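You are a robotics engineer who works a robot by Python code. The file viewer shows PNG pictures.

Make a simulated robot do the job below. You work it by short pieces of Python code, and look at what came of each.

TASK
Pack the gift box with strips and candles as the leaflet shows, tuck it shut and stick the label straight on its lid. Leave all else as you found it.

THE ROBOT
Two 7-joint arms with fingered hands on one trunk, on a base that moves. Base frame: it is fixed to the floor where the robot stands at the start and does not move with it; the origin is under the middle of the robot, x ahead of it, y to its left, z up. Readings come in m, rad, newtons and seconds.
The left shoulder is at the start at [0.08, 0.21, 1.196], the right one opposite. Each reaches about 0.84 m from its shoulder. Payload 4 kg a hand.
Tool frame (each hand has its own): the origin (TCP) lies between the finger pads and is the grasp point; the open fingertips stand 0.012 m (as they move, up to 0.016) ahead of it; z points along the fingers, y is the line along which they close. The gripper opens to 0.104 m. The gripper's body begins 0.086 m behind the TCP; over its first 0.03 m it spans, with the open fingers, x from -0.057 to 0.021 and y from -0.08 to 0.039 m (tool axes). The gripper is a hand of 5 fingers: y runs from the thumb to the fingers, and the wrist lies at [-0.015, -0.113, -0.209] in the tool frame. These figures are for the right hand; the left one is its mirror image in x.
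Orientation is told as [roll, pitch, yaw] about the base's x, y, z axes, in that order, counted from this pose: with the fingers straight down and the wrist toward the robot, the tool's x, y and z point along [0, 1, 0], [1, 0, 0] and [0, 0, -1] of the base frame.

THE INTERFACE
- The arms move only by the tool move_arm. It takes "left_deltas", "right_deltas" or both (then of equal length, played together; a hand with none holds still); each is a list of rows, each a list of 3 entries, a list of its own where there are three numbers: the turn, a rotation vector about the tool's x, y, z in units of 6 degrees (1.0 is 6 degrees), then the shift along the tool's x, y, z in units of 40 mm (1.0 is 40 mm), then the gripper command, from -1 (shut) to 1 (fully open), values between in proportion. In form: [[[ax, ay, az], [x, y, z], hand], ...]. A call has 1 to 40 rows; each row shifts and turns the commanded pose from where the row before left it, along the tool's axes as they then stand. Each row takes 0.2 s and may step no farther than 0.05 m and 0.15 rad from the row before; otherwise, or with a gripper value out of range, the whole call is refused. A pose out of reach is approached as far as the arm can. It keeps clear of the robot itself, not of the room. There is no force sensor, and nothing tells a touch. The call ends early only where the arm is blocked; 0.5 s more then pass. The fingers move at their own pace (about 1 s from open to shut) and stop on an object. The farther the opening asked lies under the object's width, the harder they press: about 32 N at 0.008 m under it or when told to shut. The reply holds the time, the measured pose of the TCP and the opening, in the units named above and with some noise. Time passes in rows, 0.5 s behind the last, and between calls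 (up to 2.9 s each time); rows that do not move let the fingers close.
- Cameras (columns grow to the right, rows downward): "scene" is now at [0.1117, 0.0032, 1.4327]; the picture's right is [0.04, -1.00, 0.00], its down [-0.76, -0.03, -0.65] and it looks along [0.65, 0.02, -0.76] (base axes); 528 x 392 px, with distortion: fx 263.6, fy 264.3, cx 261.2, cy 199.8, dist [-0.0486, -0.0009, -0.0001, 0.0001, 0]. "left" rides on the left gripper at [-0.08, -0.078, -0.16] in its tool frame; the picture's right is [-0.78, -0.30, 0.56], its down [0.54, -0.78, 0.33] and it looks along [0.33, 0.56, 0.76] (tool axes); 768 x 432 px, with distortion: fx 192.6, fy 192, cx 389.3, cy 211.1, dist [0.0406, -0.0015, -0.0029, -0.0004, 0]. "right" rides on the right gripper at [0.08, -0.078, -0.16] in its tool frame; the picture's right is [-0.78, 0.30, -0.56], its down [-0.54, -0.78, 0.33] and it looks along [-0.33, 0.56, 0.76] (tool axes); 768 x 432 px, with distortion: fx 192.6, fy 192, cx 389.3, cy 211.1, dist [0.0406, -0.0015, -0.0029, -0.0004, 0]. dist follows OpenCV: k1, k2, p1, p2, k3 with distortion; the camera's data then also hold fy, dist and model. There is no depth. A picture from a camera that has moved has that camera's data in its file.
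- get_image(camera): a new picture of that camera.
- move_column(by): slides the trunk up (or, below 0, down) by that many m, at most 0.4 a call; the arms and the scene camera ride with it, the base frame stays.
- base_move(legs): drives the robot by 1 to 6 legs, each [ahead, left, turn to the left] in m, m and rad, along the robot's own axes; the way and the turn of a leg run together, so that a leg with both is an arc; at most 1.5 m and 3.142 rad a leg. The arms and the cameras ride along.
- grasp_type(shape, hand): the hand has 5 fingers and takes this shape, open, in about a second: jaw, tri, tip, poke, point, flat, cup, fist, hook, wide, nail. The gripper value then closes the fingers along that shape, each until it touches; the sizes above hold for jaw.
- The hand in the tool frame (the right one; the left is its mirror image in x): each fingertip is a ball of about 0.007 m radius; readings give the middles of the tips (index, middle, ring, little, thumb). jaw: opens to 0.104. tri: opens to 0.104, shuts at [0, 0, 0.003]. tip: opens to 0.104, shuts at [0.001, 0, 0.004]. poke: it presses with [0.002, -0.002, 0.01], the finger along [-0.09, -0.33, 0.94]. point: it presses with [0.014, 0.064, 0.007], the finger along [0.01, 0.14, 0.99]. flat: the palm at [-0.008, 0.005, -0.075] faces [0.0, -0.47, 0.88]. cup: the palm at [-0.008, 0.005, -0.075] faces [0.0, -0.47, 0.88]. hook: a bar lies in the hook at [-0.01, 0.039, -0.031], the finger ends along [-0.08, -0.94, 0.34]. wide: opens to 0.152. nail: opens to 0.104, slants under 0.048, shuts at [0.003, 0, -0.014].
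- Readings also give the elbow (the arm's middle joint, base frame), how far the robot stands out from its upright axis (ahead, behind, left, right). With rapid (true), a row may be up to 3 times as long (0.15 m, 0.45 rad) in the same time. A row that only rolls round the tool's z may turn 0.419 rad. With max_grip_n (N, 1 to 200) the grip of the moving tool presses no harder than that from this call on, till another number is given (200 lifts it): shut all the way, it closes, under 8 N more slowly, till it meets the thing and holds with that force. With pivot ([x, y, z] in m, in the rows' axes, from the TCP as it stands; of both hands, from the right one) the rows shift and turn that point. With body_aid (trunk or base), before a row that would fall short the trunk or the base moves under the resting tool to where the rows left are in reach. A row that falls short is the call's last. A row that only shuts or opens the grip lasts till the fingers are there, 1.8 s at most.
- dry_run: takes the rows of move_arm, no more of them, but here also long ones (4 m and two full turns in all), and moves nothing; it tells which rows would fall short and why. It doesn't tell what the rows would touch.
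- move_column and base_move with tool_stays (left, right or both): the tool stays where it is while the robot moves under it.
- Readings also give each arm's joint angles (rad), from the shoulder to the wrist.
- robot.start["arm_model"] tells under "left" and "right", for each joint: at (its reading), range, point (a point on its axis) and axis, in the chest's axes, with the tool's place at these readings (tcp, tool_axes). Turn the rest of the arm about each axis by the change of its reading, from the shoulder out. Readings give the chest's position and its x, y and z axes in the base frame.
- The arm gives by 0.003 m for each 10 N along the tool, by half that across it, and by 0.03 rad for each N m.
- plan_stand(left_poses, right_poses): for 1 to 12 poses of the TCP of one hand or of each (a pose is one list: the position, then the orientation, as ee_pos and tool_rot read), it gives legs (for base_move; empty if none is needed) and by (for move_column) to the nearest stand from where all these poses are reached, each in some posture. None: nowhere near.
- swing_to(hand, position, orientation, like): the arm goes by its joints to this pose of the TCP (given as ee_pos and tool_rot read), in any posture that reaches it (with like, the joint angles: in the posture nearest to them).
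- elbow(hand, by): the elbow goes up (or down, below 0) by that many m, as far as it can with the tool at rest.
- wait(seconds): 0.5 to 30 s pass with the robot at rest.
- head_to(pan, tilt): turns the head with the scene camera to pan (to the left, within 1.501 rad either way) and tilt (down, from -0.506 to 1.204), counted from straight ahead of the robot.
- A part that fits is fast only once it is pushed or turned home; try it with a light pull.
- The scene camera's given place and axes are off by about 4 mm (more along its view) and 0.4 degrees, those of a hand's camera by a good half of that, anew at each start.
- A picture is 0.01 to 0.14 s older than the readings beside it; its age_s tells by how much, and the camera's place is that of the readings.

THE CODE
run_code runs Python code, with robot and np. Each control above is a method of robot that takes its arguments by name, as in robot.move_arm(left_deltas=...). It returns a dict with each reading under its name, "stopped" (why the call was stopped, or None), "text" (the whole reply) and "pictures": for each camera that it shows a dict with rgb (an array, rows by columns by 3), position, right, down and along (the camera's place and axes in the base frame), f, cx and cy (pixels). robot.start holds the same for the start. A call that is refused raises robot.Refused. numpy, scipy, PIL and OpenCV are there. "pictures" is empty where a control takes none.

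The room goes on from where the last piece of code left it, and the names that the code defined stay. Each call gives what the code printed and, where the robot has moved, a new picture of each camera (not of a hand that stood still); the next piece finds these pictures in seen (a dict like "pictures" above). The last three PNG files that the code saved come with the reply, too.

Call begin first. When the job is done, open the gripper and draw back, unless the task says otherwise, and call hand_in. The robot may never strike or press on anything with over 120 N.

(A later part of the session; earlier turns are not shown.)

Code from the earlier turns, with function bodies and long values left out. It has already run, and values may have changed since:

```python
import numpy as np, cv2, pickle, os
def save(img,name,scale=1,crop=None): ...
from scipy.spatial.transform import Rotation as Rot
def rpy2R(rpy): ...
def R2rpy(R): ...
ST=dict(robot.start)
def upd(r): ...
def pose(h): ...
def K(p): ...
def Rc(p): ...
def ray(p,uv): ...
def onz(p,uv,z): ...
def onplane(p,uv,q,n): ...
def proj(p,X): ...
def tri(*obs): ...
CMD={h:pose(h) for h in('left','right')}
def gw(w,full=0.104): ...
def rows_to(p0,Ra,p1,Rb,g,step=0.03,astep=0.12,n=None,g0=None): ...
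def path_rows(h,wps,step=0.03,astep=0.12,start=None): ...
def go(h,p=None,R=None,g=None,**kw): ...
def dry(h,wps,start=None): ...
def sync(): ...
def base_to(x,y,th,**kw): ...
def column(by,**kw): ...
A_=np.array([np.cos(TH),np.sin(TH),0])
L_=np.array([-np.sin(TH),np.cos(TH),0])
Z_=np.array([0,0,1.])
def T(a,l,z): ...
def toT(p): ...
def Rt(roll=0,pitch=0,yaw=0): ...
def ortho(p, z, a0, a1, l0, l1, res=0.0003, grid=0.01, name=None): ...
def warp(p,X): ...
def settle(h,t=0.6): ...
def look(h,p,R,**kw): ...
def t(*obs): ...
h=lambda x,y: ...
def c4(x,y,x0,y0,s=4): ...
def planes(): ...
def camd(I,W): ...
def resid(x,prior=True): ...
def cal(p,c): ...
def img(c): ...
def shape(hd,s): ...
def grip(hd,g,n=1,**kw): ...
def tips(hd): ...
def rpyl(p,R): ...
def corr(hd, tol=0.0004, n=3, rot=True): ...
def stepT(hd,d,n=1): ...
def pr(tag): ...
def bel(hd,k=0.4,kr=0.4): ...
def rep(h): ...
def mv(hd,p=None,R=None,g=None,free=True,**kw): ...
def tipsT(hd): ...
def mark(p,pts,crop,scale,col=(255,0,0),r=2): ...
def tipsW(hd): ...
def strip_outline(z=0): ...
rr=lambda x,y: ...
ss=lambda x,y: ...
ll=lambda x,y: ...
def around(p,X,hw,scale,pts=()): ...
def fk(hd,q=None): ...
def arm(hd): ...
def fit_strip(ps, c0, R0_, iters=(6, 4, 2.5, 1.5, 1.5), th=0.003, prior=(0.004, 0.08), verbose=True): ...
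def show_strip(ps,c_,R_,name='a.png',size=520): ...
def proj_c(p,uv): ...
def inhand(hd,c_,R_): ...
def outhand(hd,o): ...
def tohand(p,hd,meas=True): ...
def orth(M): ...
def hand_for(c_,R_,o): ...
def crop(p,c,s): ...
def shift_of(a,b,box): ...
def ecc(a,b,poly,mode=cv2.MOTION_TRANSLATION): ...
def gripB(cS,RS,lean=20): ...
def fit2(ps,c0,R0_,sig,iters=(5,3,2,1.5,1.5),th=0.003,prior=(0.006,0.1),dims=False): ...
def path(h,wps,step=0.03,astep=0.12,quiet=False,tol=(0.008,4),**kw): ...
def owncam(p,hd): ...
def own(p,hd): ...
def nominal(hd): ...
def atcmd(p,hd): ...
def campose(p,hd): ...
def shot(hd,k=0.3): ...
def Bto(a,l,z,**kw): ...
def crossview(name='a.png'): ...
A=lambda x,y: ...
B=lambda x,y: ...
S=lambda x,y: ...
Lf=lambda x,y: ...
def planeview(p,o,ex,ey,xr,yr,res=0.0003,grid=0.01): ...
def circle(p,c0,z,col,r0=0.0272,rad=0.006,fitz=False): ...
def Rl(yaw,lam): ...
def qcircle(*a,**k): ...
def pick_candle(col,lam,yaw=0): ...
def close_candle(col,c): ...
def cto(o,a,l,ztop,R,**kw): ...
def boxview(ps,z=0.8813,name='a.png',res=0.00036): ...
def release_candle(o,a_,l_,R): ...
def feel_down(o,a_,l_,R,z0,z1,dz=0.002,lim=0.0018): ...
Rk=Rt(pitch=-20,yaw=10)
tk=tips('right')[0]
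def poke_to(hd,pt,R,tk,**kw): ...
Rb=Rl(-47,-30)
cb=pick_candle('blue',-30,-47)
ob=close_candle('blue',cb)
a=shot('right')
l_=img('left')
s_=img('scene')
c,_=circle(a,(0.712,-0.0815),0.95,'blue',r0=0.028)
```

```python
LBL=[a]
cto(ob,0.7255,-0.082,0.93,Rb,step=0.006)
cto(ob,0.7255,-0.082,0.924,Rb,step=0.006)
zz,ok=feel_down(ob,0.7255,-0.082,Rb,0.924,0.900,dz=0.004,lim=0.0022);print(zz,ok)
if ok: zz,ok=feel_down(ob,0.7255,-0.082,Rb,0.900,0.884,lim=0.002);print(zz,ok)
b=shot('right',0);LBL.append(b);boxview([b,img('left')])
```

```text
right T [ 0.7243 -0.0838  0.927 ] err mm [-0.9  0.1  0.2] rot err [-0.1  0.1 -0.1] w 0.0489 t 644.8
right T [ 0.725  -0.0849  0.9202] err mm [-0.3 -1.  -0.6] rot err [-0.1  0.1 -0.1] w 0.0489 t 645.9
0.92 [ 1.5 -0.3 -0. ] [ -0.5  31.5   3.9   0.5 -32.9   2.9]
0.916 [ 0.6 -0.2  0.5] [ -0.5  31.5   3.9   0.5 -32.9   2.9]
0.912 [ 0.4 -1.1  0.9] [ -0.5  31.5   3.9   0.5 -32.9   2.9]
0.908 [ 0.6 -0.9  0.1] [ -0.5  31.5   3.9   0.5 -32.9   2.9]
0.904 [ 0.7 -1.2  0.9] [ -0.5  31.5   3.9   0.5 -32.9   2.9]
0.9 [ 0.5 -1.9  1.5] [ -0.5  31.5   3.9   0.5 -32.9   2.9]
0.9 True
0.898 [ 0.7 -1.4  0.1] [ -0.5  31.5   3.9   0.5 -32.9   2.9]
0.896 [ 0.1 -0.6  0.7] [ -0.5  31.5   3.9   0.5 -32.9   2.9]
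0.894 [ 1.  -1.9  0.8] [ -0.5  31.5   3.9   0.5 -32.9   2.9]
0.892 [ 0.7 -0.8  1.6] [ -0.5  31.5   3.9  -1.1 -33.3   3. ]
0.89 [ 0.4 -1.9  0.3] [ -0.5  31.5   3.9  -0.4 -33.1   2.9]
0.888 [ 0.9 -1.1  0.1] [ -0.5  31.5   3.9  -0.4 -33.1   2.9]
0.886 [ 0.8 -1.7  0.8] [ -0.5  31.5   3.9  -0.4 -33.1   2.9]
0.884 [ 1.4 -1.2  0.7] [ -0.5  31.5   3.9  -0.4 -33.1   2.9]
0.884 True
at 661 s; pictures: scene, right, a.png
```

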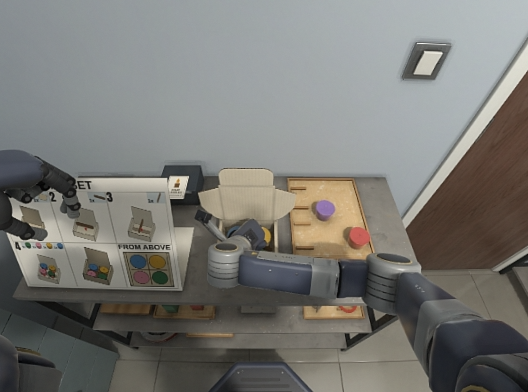

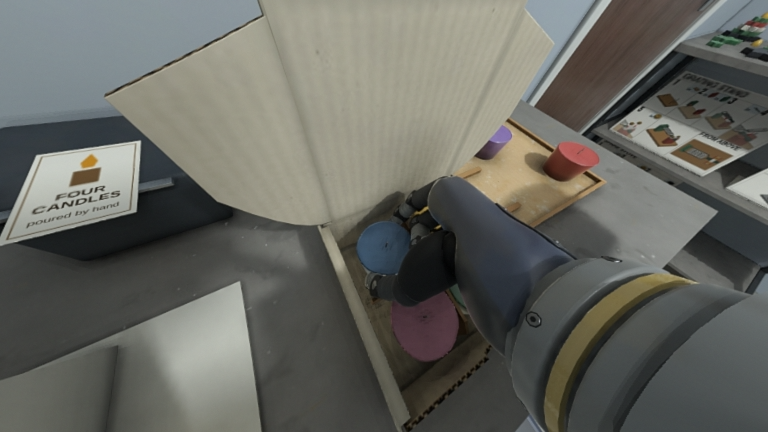

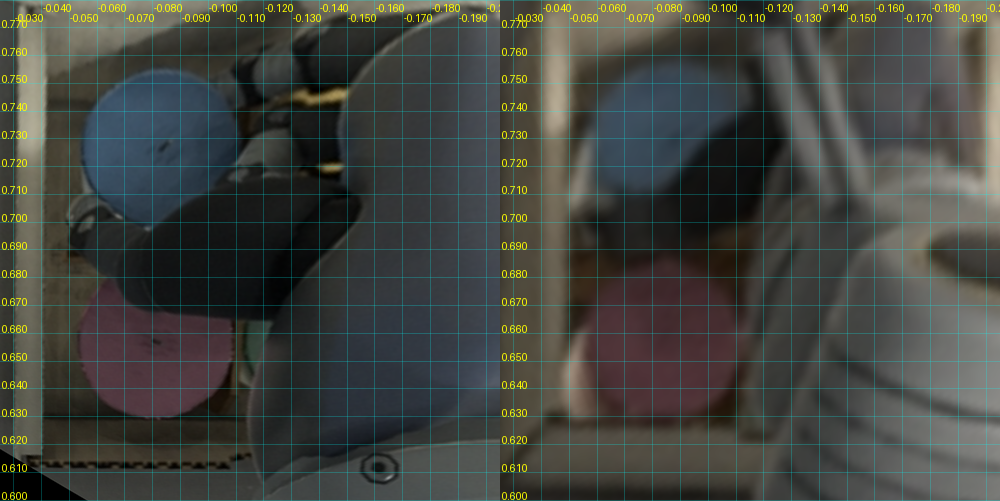

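```python
grip('right',gw(0.0570),3);print(ST['right_gripper_width'],tips('right')[[0,4]].ravel()*1000)
cto(ob,0.7255,-0.082,0.90,Rb,step=0.004,free=False)
cto(ob,0.70,-0.085,0.98,Rb,step=0.015);LBL.append(shot('right'))
mv('right',T(0.66,-0.20,1.01),Rt(yaw=20),step=0.02,astep=0.1);c=shot('right')
for col,c0 in dict(green=(0.658,-0.1426),yellow=(0.724,-0.146),pink=(0.6575,-0.0826),blue=(0.7255,-0.083)).items(): circle(c,c0,0.881,col,r0=0.028)
mv('right',T(0.66,-0.33,1.01),Rt(yaw=70),step=0.02,astep=0.1);d=shot('right')
boxview([c,d,img('scene')])
```

```text
0.0569 [ -0.2  35.7   4.5   0.  -36.8   3.5]
right T [ 0.7261 -0.0856  0.8974] err mm [ 0.8 -1.7  0.6] rot err [-0.1  0.1 -0.1] w 0.0569 t 664.0
right T [ 0.7002 -0.0872  0.9777] err mm [ 0.4 -0.3  0.9] rot err [-0.3  0.  -0.2] w 0.0569 t 666.0
right T [ 0.6606 -0.2021  1.0105] err mm [ 0.6 -2.1  0.5] rot err [ 0.3 -0.2 -0. ] w 0.0569 t 669.8
green centre [ 0.6583 -0.1425] r 0.0281 n 114 med 0.36
yellow centre [ 0.7248 -0.1478] r 0.0282 n 116 med 0.39
pink centre [ 0.6578 -0.0821] r 0.028 n 119 med 0.2
blue centre [ 0.7256 -0.0838] r 0.0283 n 115 med 0.31
right T [ 0.6597 -0.3312  1.0092] err mm [-0.3 -1.2 -0.8] rot err [ 0.3 -0.1 -0.1] w 0.0569 t 673.1
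at 673 s; pictures: scene, right, a.png
```

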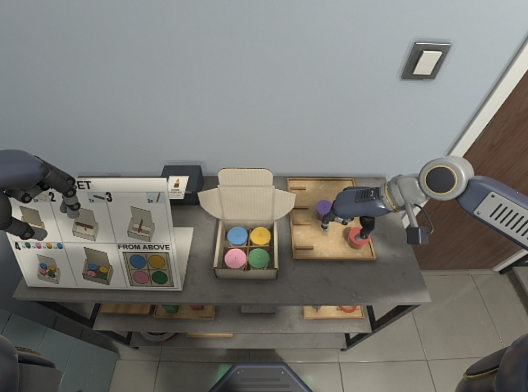

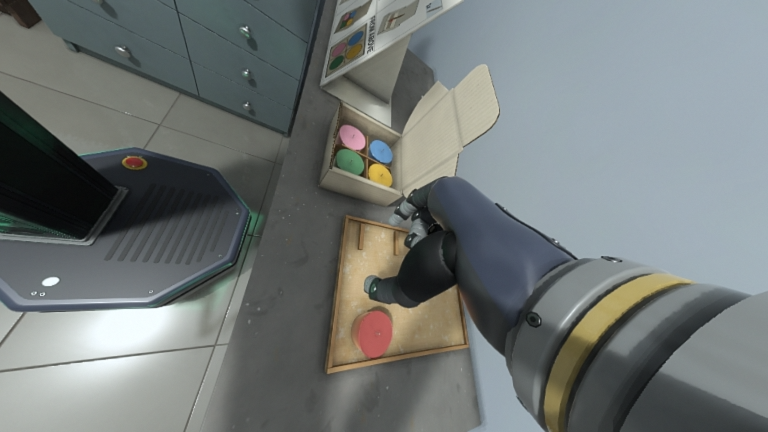

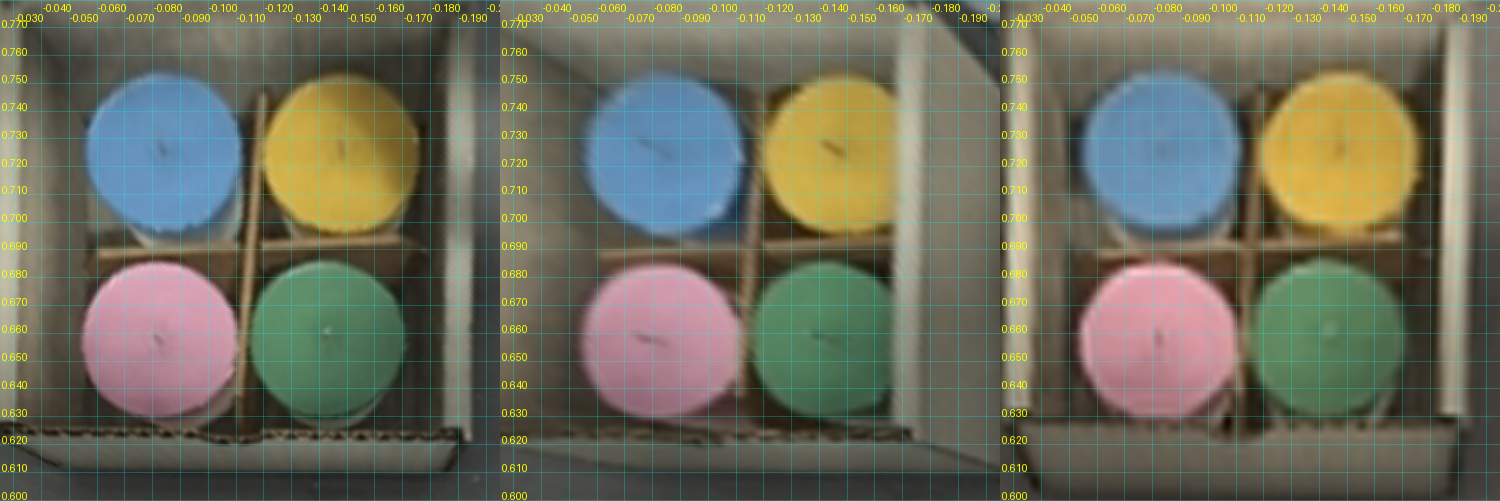

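```python
shape('right','poke');settle('right',1.0);print(tips('right')[0]);grip('right',1,2);print(tips('right')[0])
Rk=Rt(pitch=-20,yaw=10)
mv('right',T(0.68,-0.20,0.99),Rk,step=0.025);tk=tips('right')[0];print(tk)
poke_to('right',(0.713,-0.147,0.92),Rk,tk,step=0.02);print(tipsT('right')[0])
poke_to('right',(0.713,-0.147,0.893),Rk,tk,step=0.008);print(tipsT('right')[0])
for z in(0.890,0.888,0.8865):
    poke_to('right',(0.713,-0.147,z),Rk,tk,free=False);print(tipsT('right')[0],tips('right')[0])
```

```text
[ 0.0045 -0.0123 -0.0016]
[ 0.0051 -0.0133 -0.0028]
right T [ 0.6812 -0.2     0.9898] err mm [ 1.2  0.  -0.2] rot err [-0.  -0.2  0.1] w 0.0 t 679.6
[ 0.0044 -0.0095 -0.001 ]
right T [ 0.722  -0.1489  0.9206] err mm [-0.9  0.8 -1.7] rot err [-0.  -0.2  0.1] w 0.0 t 681.6
[ 0.7121 -0.1462  0.9183]
right T [ 0.7231 -0.1498  0.8954] err mm [ 0.2 -0.   0.1] rot err [-0.  -0.2  0.1] w 0.0 t 683.7
[ 0.7132 -0.1471  0.8931]
right T [ 0.7236 -0.1493  0.894 ] err mm [0.8 0.5 1.7] rot err [-0.2  0.4  0.1] w 0.0 t 684.9
[ 0.7137 -0.1466  0.8917] [ 0.0044 -0.0095 -0.001 ]
right T [ 0.7227 -0.1502  0.8905] err mm [-0.2 -0.5  0.2] rot err [-0.1  0.3  0.2] w 0.0 t 686.1
[ 0.7128 -0.1475  0.8882] [ 0.0044 -0.0095 -0.001 ]
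right T [ 0.7212 -0.1486  0.8915] err mm [-1.7  1.1  2.7] rot err [-0.1  0.3  0.2] w 0.0 t 687.3
[ 0.7169 -0.1462  0.8888] [ 0.0032 -0.0045  0.0012]
at 687 s; pictures: scene, right
```

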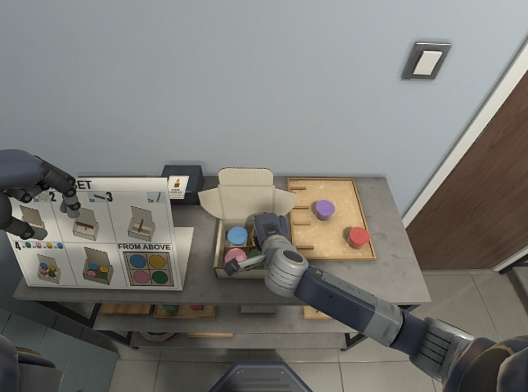

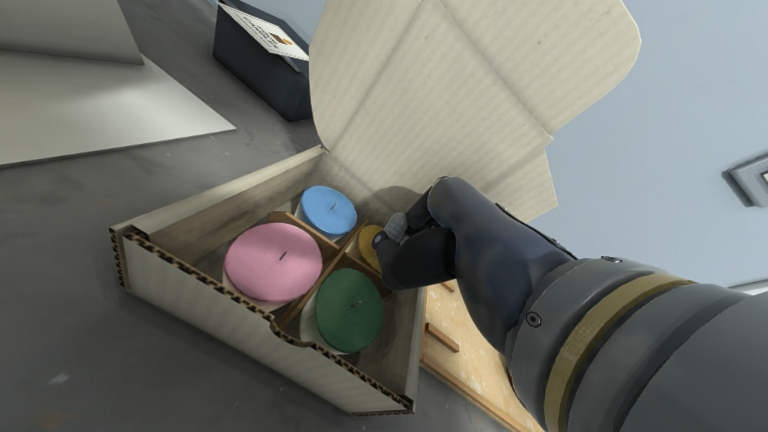

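```python
mv('right',CMD['right'][0]+T(0,0.0035,0.0005),step=0.001,free=False)
mv('right',CMD['right'][0]+T(0,0,0.01),step=0.003,free=False)
mv('right',CMD['right'][0]+T(-0.02,0,0.07),step=0.015)
mv('right',T(0.66,-0.20,1.01),Rt(yaw=20),step=0.02,astep=0.1);c=shot('right')
for col,c0 in dict(green=(0.658,-0.1426),yellow=(0.724,-0.146),pink=(0.6575,-0.0826),blue=(0.7255,-0.083)).items(): circle(c,c0,0.881,col,r0=0.028)
boxview([c],res=0.00025);print(tips('right'))
```

```text
right T [ 0.7218 -0.1463  0.8911] err mm [-1.  -0.1  1.8] rot err [-0.2  0.4  0.1] w 0.0 t 689.4
right T [ 0.7231 -0.1453  0.8999] err mm [0.2 1.  0.6] rot err [-0.2  0.4  0.1] w 0.0 t 691.2
right T [ 0.7028 -0.146   0.9697] err mm [-0.1  0.3  0.4] rot err [-0.2  0.4  0.1] w 0.0 t 693.0
right T [ 0.6585 -0.2001  1.0109] err mm [-1.5 -0.1  0.9] rot err [0.  0.1 0.2] w 0.0 t 694.7
green centre [ 0.6736 -0.1459] r 0.0285 n 116 med 0.4
yellow centre [ 0.7287 -0.1412] r 0.0284 n 44 med 0.72
pink centre [ 0.6691 -0.0861] r 0.0282 n 120 med 0.39
blue centre [ 0.737  -0.0826] r 0.0285 n 114 med 0.35
[[ 0.0032  0.0003  0.0023]
 [-0.0087 -0.0043 -0.0474]
 [-0.0247 -0.0067 -0.0554]
 [-0.0368 -0.0077 -0.0626]
 [ 0.0062 -0.0029 -0.0404]]
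at 695 s; pictures: scene, right, a.png
```

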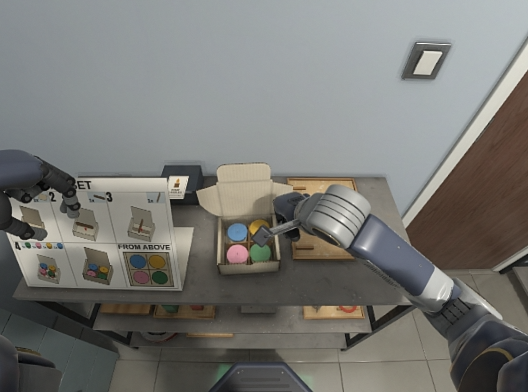

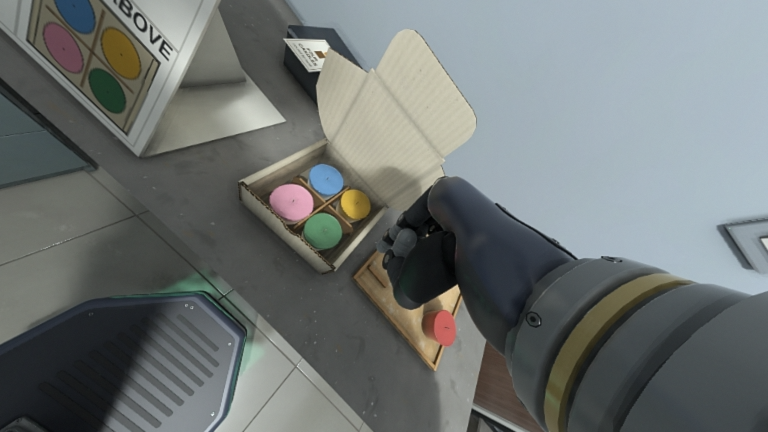

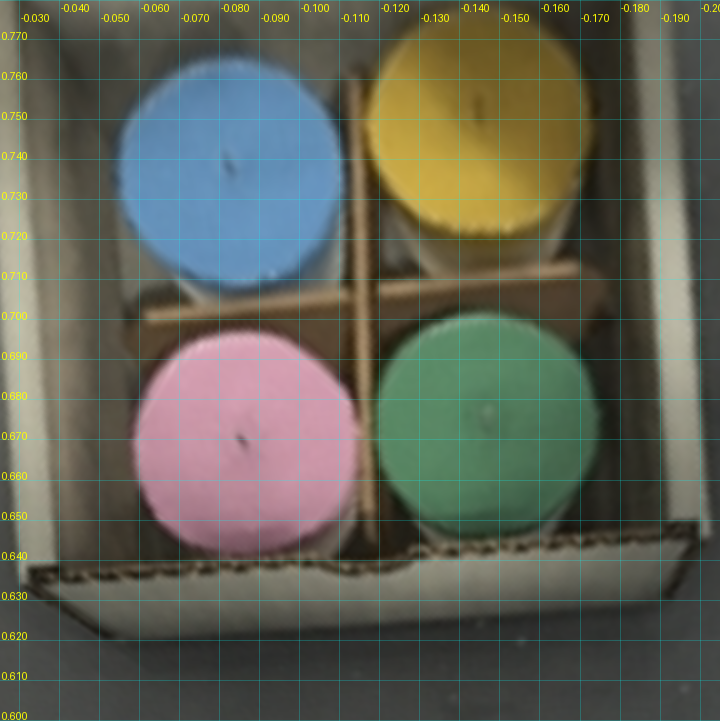

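```python
shape('right','tip')
mv('right',T(0.68,-0.30,1.02),Rt(yaw=70),step=0.02,astep=0.1);d=shot('right')
BX=dict(c=np.array([0.7045,-0.1145]),yaw=4.0)
def bax():
    y=np.radians(BX['yaw']);return T(*BX['c'],0),np.cos(y)*A_+np.sin(y)*L_,-np.sin(y)*A_+np.cos(y)*L_
def Bp(x,y,z):
    o,ea,el=bax();return o+x*ea+y*el+z*Z_
def toB(p):
    o,ea,el=bax();return np.array([(p-o)@ea,(p-o)@el,p[2]])
def Rbx(roll=0,pitch=0,yaw=0): return Rot.from_euler('z',BX['yaw'],degrees=True).as_matrix()@Rt(roll,pitch,yaw)
def btop(ps,z=0.905,name='a.png',res=0.00036,r=0.095):
    o,ea,el=bax();save(np.hstack([planeview(p,o+z*Z_,-el,ea,(-r,r),(-r,r),res) for p in ps]),name)
s_=img('scene');l_=img('left')
btop([c,d,s_]);btop([c,d,s_],0.881,'b.png')
```

```text
right T [ 0.6797 -0.3001  1.0193] err mm [-0.3 -0.1 -0.7] rot err [ 0.2 -0.1 -0.2] w 0.0967 t 699.2
at 700 s; pictures: scene, right, a.png, b.png
```

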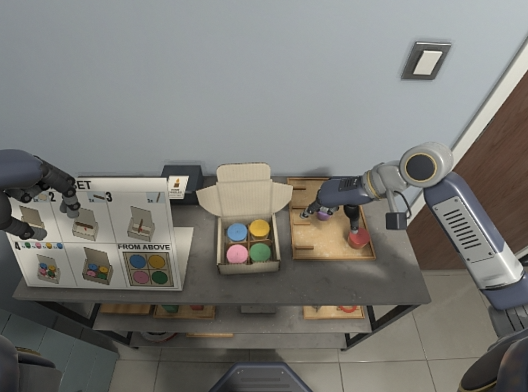

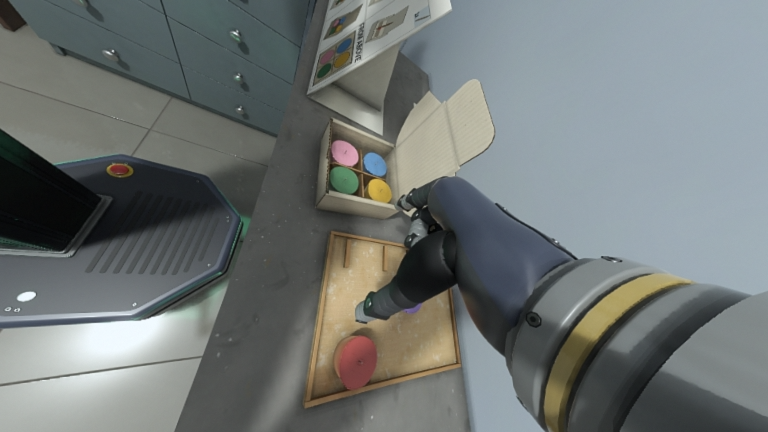

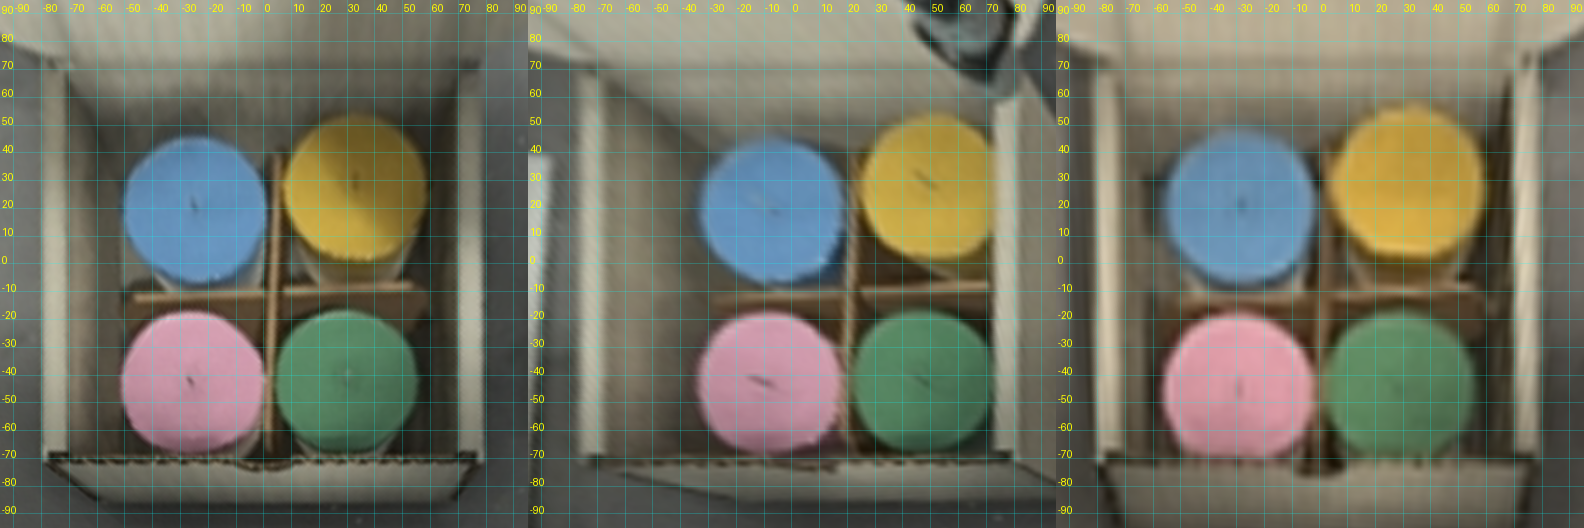

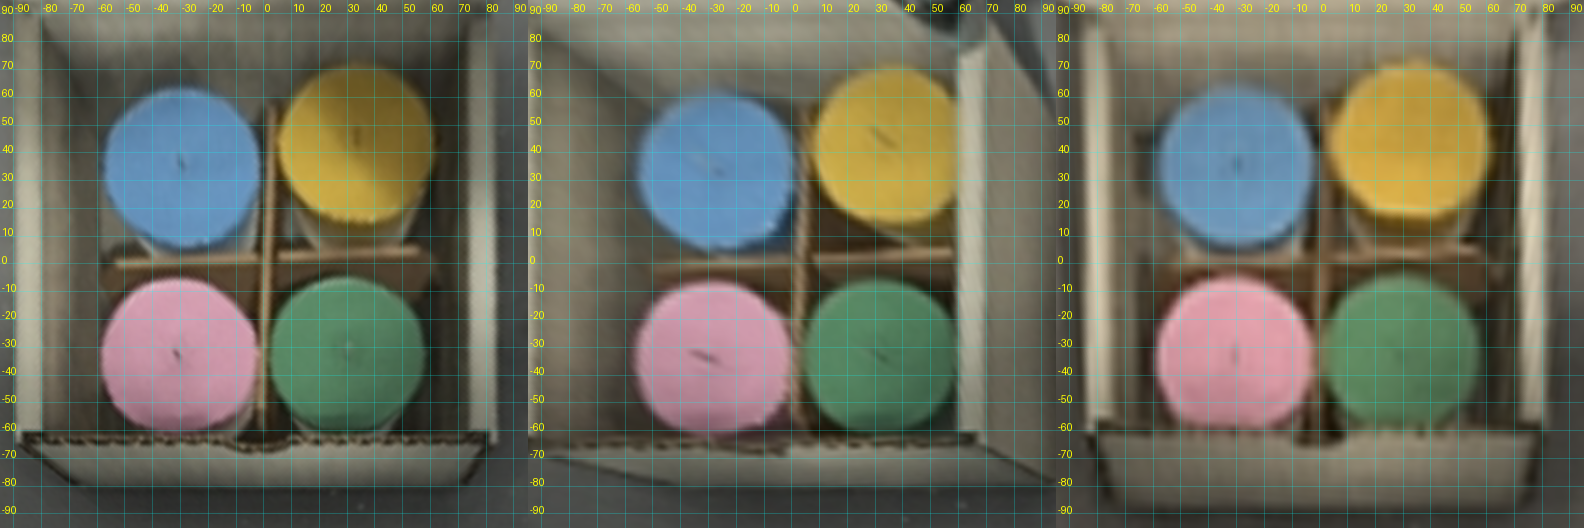

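```python
BX=dict(c=np.array([0.7048,-0.1137]),yaw=4.0)
shape('right','point');settle('right',1.0);print(tips('right'))
Rk=Rbx(pitch=-15,yaw=30)
mv('right',T(0.64,-0.26,1.02),Rk,step=0.025);tk=tips('right')[0];print(tk)
def tip_to(hd,P,R,tk,**kw): return mv(hd,P-R@tk,R,**kw)
def tipsB(hd): return np.array([toB(p) for p in tipsW(hd)])
tip_to('right',Bp(0.030,-0.033,0.96),Rk,tk,step=0.02);print(tipsB('right'))
tip_to('right',Bp(0.030,-0.033,0.915),Rk,tk,step=0.01);print(tipsB('right'))
save(np.hstack([around(img('left'),Bp(0.03,-0.03,0.93),45,8),around(img('scene'),Bp(0.03,-0.03,0.93),45,8)]),'a.png')
```

```text
[[ 0.0138  0.0637  0.0003]
 [-0.0103 -0.0062 -0.0573]
 [-0.0249 -0.0098 -0.0619]
 [-0.0373 -0.01   -0.0671]
 [ 0.0178  0.0312 -0.0262]]
right T [ 0.6396 -0.2582  1.0203] err mm [-0.4  1.8  0.3] rot err [-0.1  0.1 -0.1] w 0.0001 t 706.7
[0.0138 0.0637 0.0003]
right T [ 0.6949 -0.1907  0.9436] err mm [ 1.2 -0.3 -0.2] rot err [ 0.1  0.1 -0.1] w 0.0001 t 709.0
[[ 0.0313 -0.0335  0.9598]
 [-0.0281 -0.0955  0.9973]
 [-0.0249 -0.1105  1.0008]
 [-0.0201 -0.1221  1.0057]
 [-0.0038 -0.0491  0.977 ]]
right T [ 0.6934 -0.1915  0.8997] err mm [-0.3 -1.1  0.9] rot err [ 0.1 -0.   0. ] w 0.0001 t 711.5
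[[ 0.0296 -0.0341  0.916 ]
 [-0.0297 -0.0962  0.9534]
 [-0.0264 -0.1112  0.9569]
 [-0.0216 -0.1227  0.9619]
 [-0.0055 -0.0498  0.9331]]
at 712 s; pictures: scene, right, a.png
```

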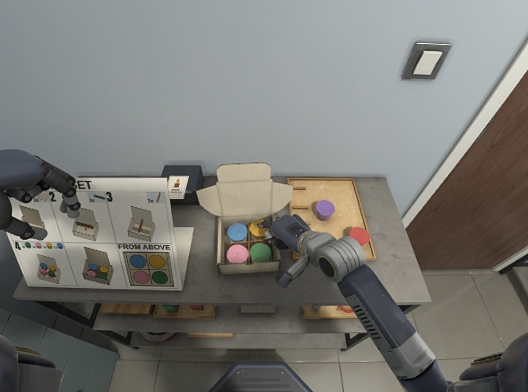

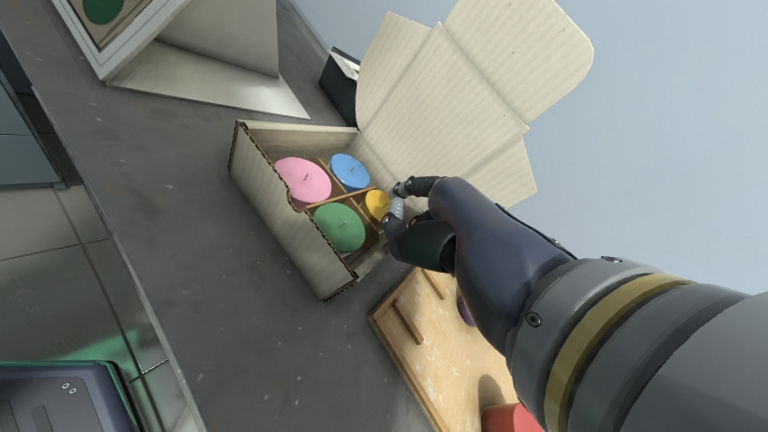

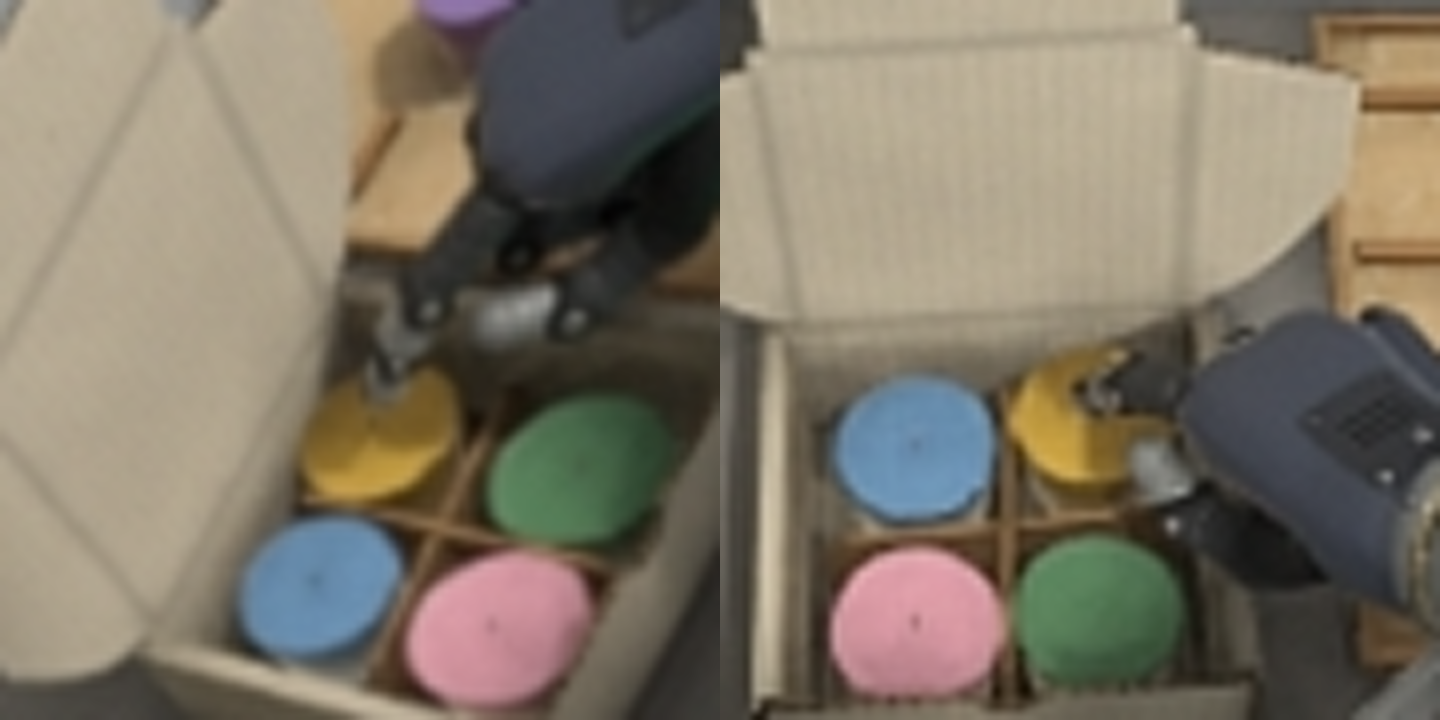

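```python
Rk=Rbx(pitch=5,yaw=25)
tip_to('right',Bp(0.030,-0.033,0.915),Rk,tk,step=0.01,astep=0.06);print(tipsB('right'))
tip_to('right',Bp(0.030,-0.033,0.893),Rk,tk,step=0.006);print(tipsB('right')[[0,4]])
for z in(0.890,0.8885,0.887):
    tip_to('right',Bp(0.030,-0.033,z),Rk,tk,free=False);print(tipsB('right')[0],tips('right')[0],(toT(campose(img('right'),'right')[0]-CMD['right'][0])*1000).round(1))
a=shot('right',0)
tip_to('right',Bp(0.026,-0.033,0.887),Rk,tk,step=0.001,free=False);b=shot('right',0)
btop([a,b,img('left')],0.881)
```

```text
right T [ 0.6897 -0.1866  0.9211] err mm [1.4 0.8 0.2] rot err [-0.1 -0.1 -0. ] w 0.0001 t 713.9
[[ 0.0315 -0.0324  0.9153]
 [-0.017  -0.0814  0.9787]
 [-0.0137 -0.096   0.9837]
 [-0.0083 -0.1071  0.9889]
 [ 0.0025 -0.0414  0.9445]]
right T [ 0.6874 -0.1883  0.9005] err mm [-0.8 -0.9  1.6] rot err [-0.  -0.1 -0. ] w 0.0001 t 715.7
[[ 0.0292 -0.0339  0.8947]
 [ 0.0002 -0.0429  0.9239]]
right T [ 0.6893 -0.1883  0.8964] err mm [ 1.1 -0.9  0.5] rot err [-0.1 -0.1 -0. ] w 0.0001 t 716.9
[ 0.031  -0.034   0.8906] [0.0138 0.0637 0.0003] [ 2.3  1.2 -0.5]
right T [ 0.6885 -0.1868  0.8947] err mm [0.2 0.5 0.3] rot err [ 0.  -0.1  0. ] w 0.0001 t 717.9
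[ 0.0303 -0.0325  0.889 ] [0.0138 0.0637 0.0003] [ 0.5  0.  -1.1]
right T [ 0.6884 -0.188   0.8917] err mm [ 0.2 -0.6 -1.2] rot err [ 0.  -0.3 -0. ] w 0.0962 t 719.6
[ 0.0301 -0.0339  0.886 ] [0.0136 0.0635 0.0005] [-0.   0.6 -1.7]
right T [ 0.6839 -0.1875  0.8941] err mm [-0.3  0.2  1.2] rot err [ 0.1 -0.3 -0.1] w 0.0002 t 721.4
at 721 s; pictures: scene, right, a.png
```

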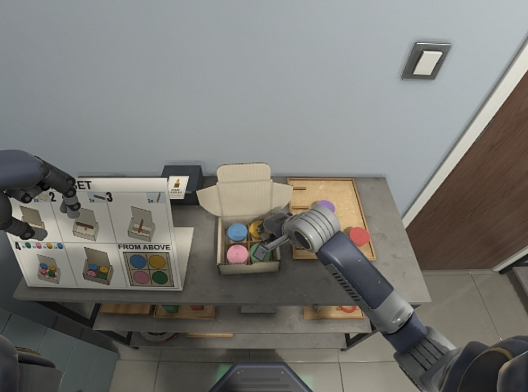

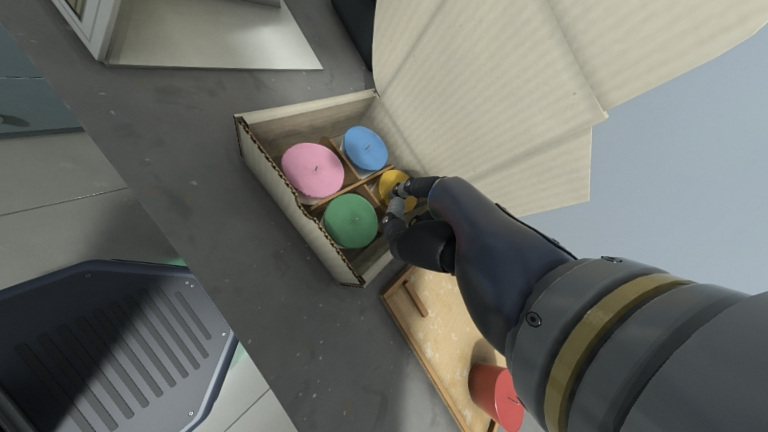

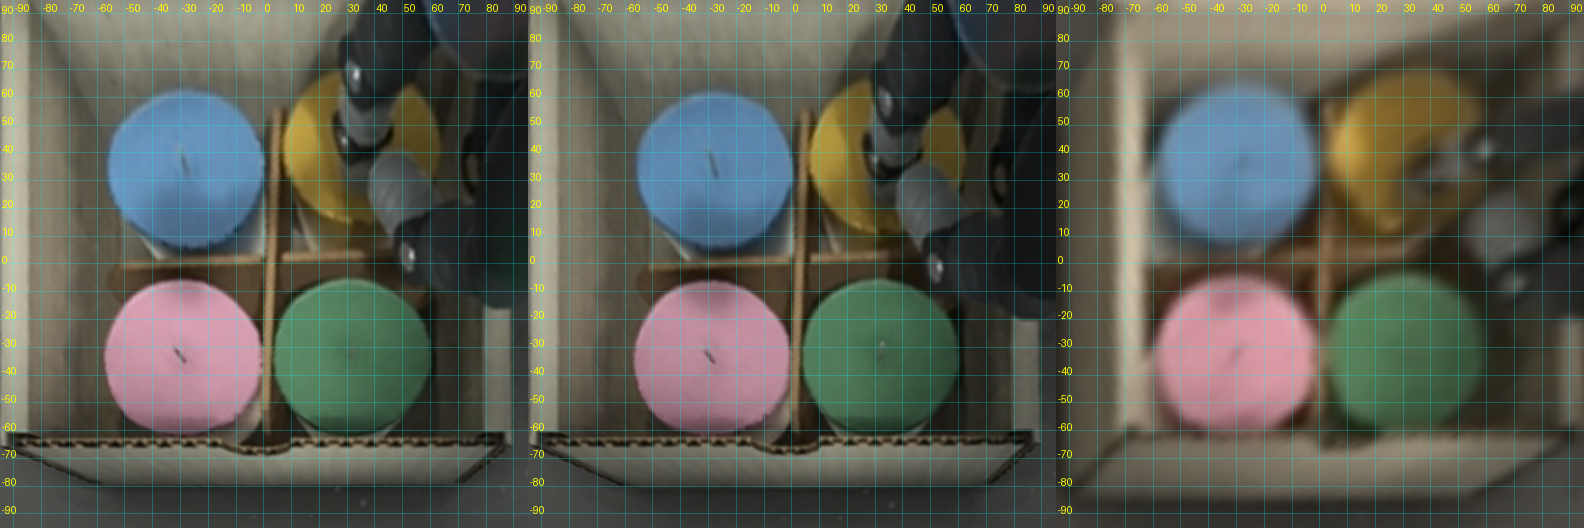

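```python
import inspect
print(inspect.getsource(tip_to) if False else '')
tip_to('right',Bp(0.022,-0.033,0.887),Rk,tk,step=0.001,free=False)
tip_to('right',Bp(0.022,-0.033,0.897),Rk,tk,step=0.002,free=False)
tip_to('right',Bp(0.022,-0.033,0.98),Rk,tk,step=0.01,free=False)
rep()
ps=img('scene'); pr=shot('right',3)
print(type(pr))
```

```text
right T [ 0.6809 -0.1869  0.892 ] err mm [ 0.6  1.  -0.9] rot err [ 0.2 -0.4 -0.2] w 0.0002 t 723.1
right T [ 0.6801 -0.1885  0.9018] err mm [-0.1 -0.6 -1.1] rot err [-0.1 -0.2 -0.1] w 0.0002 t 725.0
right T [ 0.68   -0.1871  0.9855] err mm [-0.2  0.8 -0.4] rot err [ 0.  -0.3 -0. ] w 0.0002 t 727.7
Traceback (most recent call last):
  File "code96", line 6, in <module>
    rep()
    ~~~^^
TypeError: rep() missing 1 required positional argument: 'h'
at 728 s; pictures: scene, right
```

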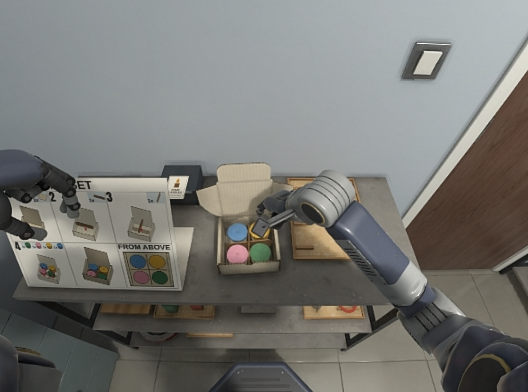

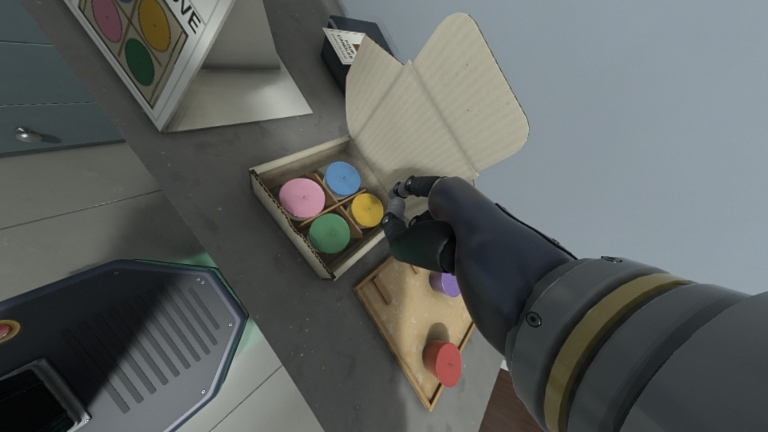

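```python
pr=shot('right',3)
ps=img('scene')
btop([pr,ps],0.881,'top.png')
```

```text
at 728 s; pictures: top.png
```

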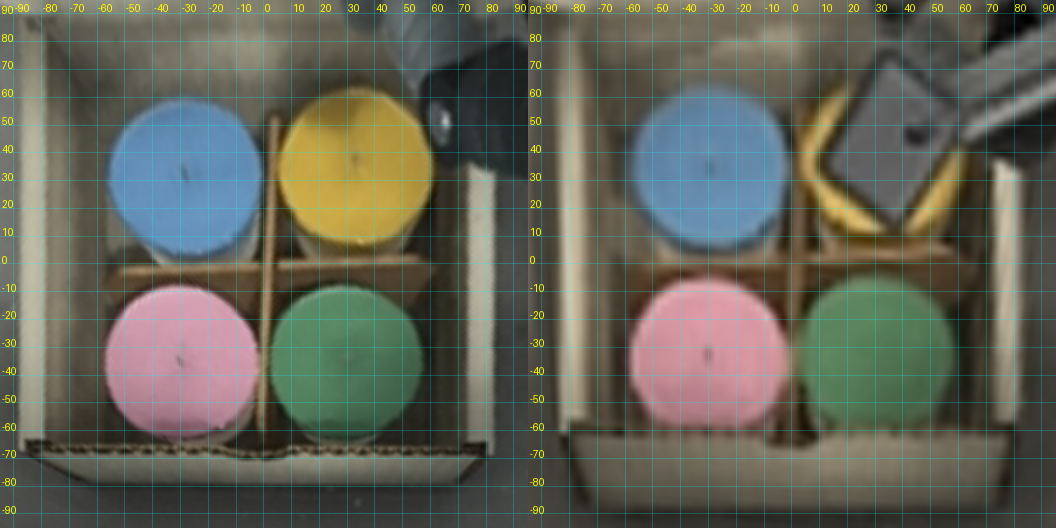

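```python
from PIL import Image, ImageDraw
HX,HZ,LL,LW=0.071,0.905,0.138,0.0675
def lid_u(th): th=np.radians(th); return np.array([-np.cos(th),0,np.sin(th)])
def lid_n(th): th=np.radians(th); return np.array([-np.sin(th),0,-np.cos(th)])
def lidP(th,s,y,dn=0): return np.array([HX,y,HZ])+s*lid_u(th)+dn*lid_n(th)
def wingP(th,side,ph,w,s,dn=0):
    # side=+1 left, -1 right ; dn>0 toward the inner face
    ph=np.radians(ph); e=np.array([0,side,0])*np.cos(ph)+lid_n(th)*np.sin(ph); nn=-np.array([0,side,0])*np.sin(ph)+lid_n(th)*np.cos(ph)
    return lidP(th,s,side*LW)+w*e+dn*nn
def flapP(th,ps_,f,y,dn=0):
    q=np.radians(ps_); e=lid_u(th)*np.cos(q)+lid_n(th)*np.sin(q); nn=-lid_u(th)*np.sin(q)+lid_n(th)*np.cos(q)
    return lidP(th,LL,y)+f*e+dn*nn
WING=[(0,0),(0.008,0),(0.025,0.012),(0.040,0.033),(0.054,0.060),(0.054,0.112),(0,0.131)]
FLAP=[(0,0.062),(0.036,0.062),(0.046,0.059),(0.053,0.052),(0.056,0.042),(0.056,-0.042),(0.053,-0.052),(0.046,-0.059),(0.036,-0.062),(0,-0.062)]
def boxmodel(th,pl,pr_,ps_):
    L=[]
    L.append([lidP(th,0,LW),lidP(th,LL,LW),lidP(th,LL,-LW),lidP(th,0,-LW),lidP(th,0,LW)])
    L.append([wingP(th,1,pl,w,s) for w,s in WING]); L.append([wingP(th,-1,pr_,w,s) for w,s in WING])
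    L.append([flapP(th,ps_,f,y) for f,y in FLAP])
    L.append([np.array(v) for v in [(0.07,0.0705,HZ),(-0.07,0.0705,HZ),(-0.07,-0.0705,HZ),(0.07,-0.0705,HZ)]])
    L.append([np.array(v) for v in [(0.073,0.080,HZ),(-0.073,0.080,HZ),(-0.073,-0.080,HZ),(0.073,-0.080,HZ)]])
    L.append([np.array(v) for v in [(-0.073,0.080,HZ),(-0.073,0.080,0.84),(-0.073,-0.080,0.84),(-0.073,-0.080,HZ)]])
    return L
def over(p,ang,size=600,pad=18,draw=True):
    L=boxmodel(*ang); U=[np.array([proj(p,Bp(*v)) for v in l_]) for l_ in L]
    al=np.vstack(U); lo=al.min(0)-pad; hi=al.max(0)+pad; cc=(lo+hi)/2; hw=max(hi-lo)/2
    x0,y0=int(cc[0]-hw),int(cc[1]-hw); w_=int(2*hw); sc=size/w_
    im=Image.fromarray(p['rgb']).crop((x0,y0,x0+w_,y0+w_)).resize((size,size),Image.BICUBIC)
    dr=ImageDraw.Draw(im)
    if draw:
        for u_ in U: dr.line([((q[0]+0.5-x0)*sc,(q[1]+0.5-y0)*sc) for q in u_],fill=(255,0,0),width=1)
    dr.text((3,3),f'x0={x0} y0={y0} sc={sc:.3f}',fill=(255,255,0))
    return im
def overs(ps_,ang,name='o.png',size=600,**kw):
    ims=[over(p,ang,size,**kw) for p in ps_]
    o=Image.new('RGB',(size*len(ims),size))
    for i,im in enumerate(ims): o.paste(im,(i*size,0))
    o.save(name)
overs([pr,ps],(90,0,0,0))
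def Rdir(z,y):
    # tool rotation from box-frame finger direction z and approx y direction
    z=np.array(z,float); z/=np.linalg.norm(z); y=np.array(y,float); y-=z*(y@z); y/=np.linalg.norm(y); x=np.cross(y,z)
    M=np.column_stack([Bp(*v)-Bp(0,0,0) for v in (x,y,z)])
    return M
print(type(Rk)); print(Rk if isinstance(Rk,np.ndarray) else Rk.as_matrix())
print(Rdir((0,0,-1),(1,0,0))); print(Rbx() if isinstance(Rk,np.ndarray) else Rbx().as_matrix())
print(tips('right')); print(arm('right'))
```

```text
Traceback (most recent call last):
  File "code98", line 39, in <module>
    overs([pr,ps],(90,0,0,0))
    ~~~~~^^^^^^^^^^^^^^^^^^^^
  File "code98", line 35, in overs
    ims=[over(p,ang,size,**kw) for p in ps_]
         ~~~~^^^^^^^^^^^^^^^^^
  File "code98", line 27, in over
    x0,y0=int(cc[0]-hw),int(cc[1]-hw); w_=int(2*hw); sc=size/w_
          ~~~^^^^^^^^^^
TypeError: only length-1 arrays can be converted to Python scalars
at 728 s; pictures: none, as the robot has not moved
```

```python
def pj(p,X): return np.asarray(proj(p,np.asarray(X))).reshape(-1)[:2]
def over(p,ang,size=600,pad=18,draw=True):
    L=boxmodel(*ang); U=[np.array([pj(p,Bp(*v)) for v in l_]) for l_ in L]
    al=np.vstack(U); lo=al.min(0)-pad; hi=al.max(0)+pad; cc=(lo+hi)/2; hw=max(hi-lo)/2
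    x0,y0=int(cc[0]-hw),int(cc[1]-hw); w_=int(2*hw); sc=size/w_
    im=Image.fromarray(p['rgb']).crop((x0,y0,x0+w_,y0+w_)).resize((size,size),Image.BICUBIC)
    dr=ImageDraw.Draw(im)
    if draw:
        for u_ in U: dr.line([((q[0]+0.5-x0)*sc,(q[1]+0.5-y0)*sc) for q in u_],fill=(255,0,0),width=1)
    dr.text((3,3),f'x0={x0} y0={y0} sc={sc:.3f}',fill=(255,255,0))
    return im
overs([pr,ps],(90,0,0,0))
def Rdir(z,y):
    z=np.array(z,float); z/=np.linalg.norm(z); y=np.array(y,float); y-=z*(y@z); y/=np.linalg.norm(y); x=np.cross(y,z)
    M=np.column_stack([Bp(*v)-Bp(0,0,0) for v in (x,y,z)])
    return M
print(type(Rk)); print(Rk if isinstance(Rk,np.ndarray) else Rk.as_matrix())
print(Rdir((0,0,-1),(1,0,0))); print(Rbx() if isinstance(Rk,np.ndarray) else Rbx().as_matrix())
print(tips('right')); print(arm('right'))
```

```text
<class 'numpy.ndarray'>
[[-0.6626  0.7461 -0.0653]
 [ 0.749   0.6601 -0.0578]
 [-0.     -0.0872 -0.9962]]
[[-0.284   0.9588  0.    ]
 [ 0.9588  0.284   0.    ]
 [ 0.      0.     -1.    ]]
[[-0.284   0.9588  0.    ]
 [ 0.9588  0.284   0.    ]
 [ 0.      0.     -1.    ]]
[[ 0.013   0.0636  0.0001]
 [-0.0103 -0.0062 -0.0573]
 [-0.0249 -0.0098 -0.0619]
 [-0.0373 -0.01   -0.0671]
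 [ 0.0178  0.0312 -0.0262]]
right q [0.492, 0.611, -1.121, 1.927, 0.429, -1.595, 0.351] elbow [ 0.461 -0.452  1.034] j6 [ 0.601 -0.247  1.204] j7 [ 0.634 -0.229  1.144]
None
at 728 s; pictures: o.png
```

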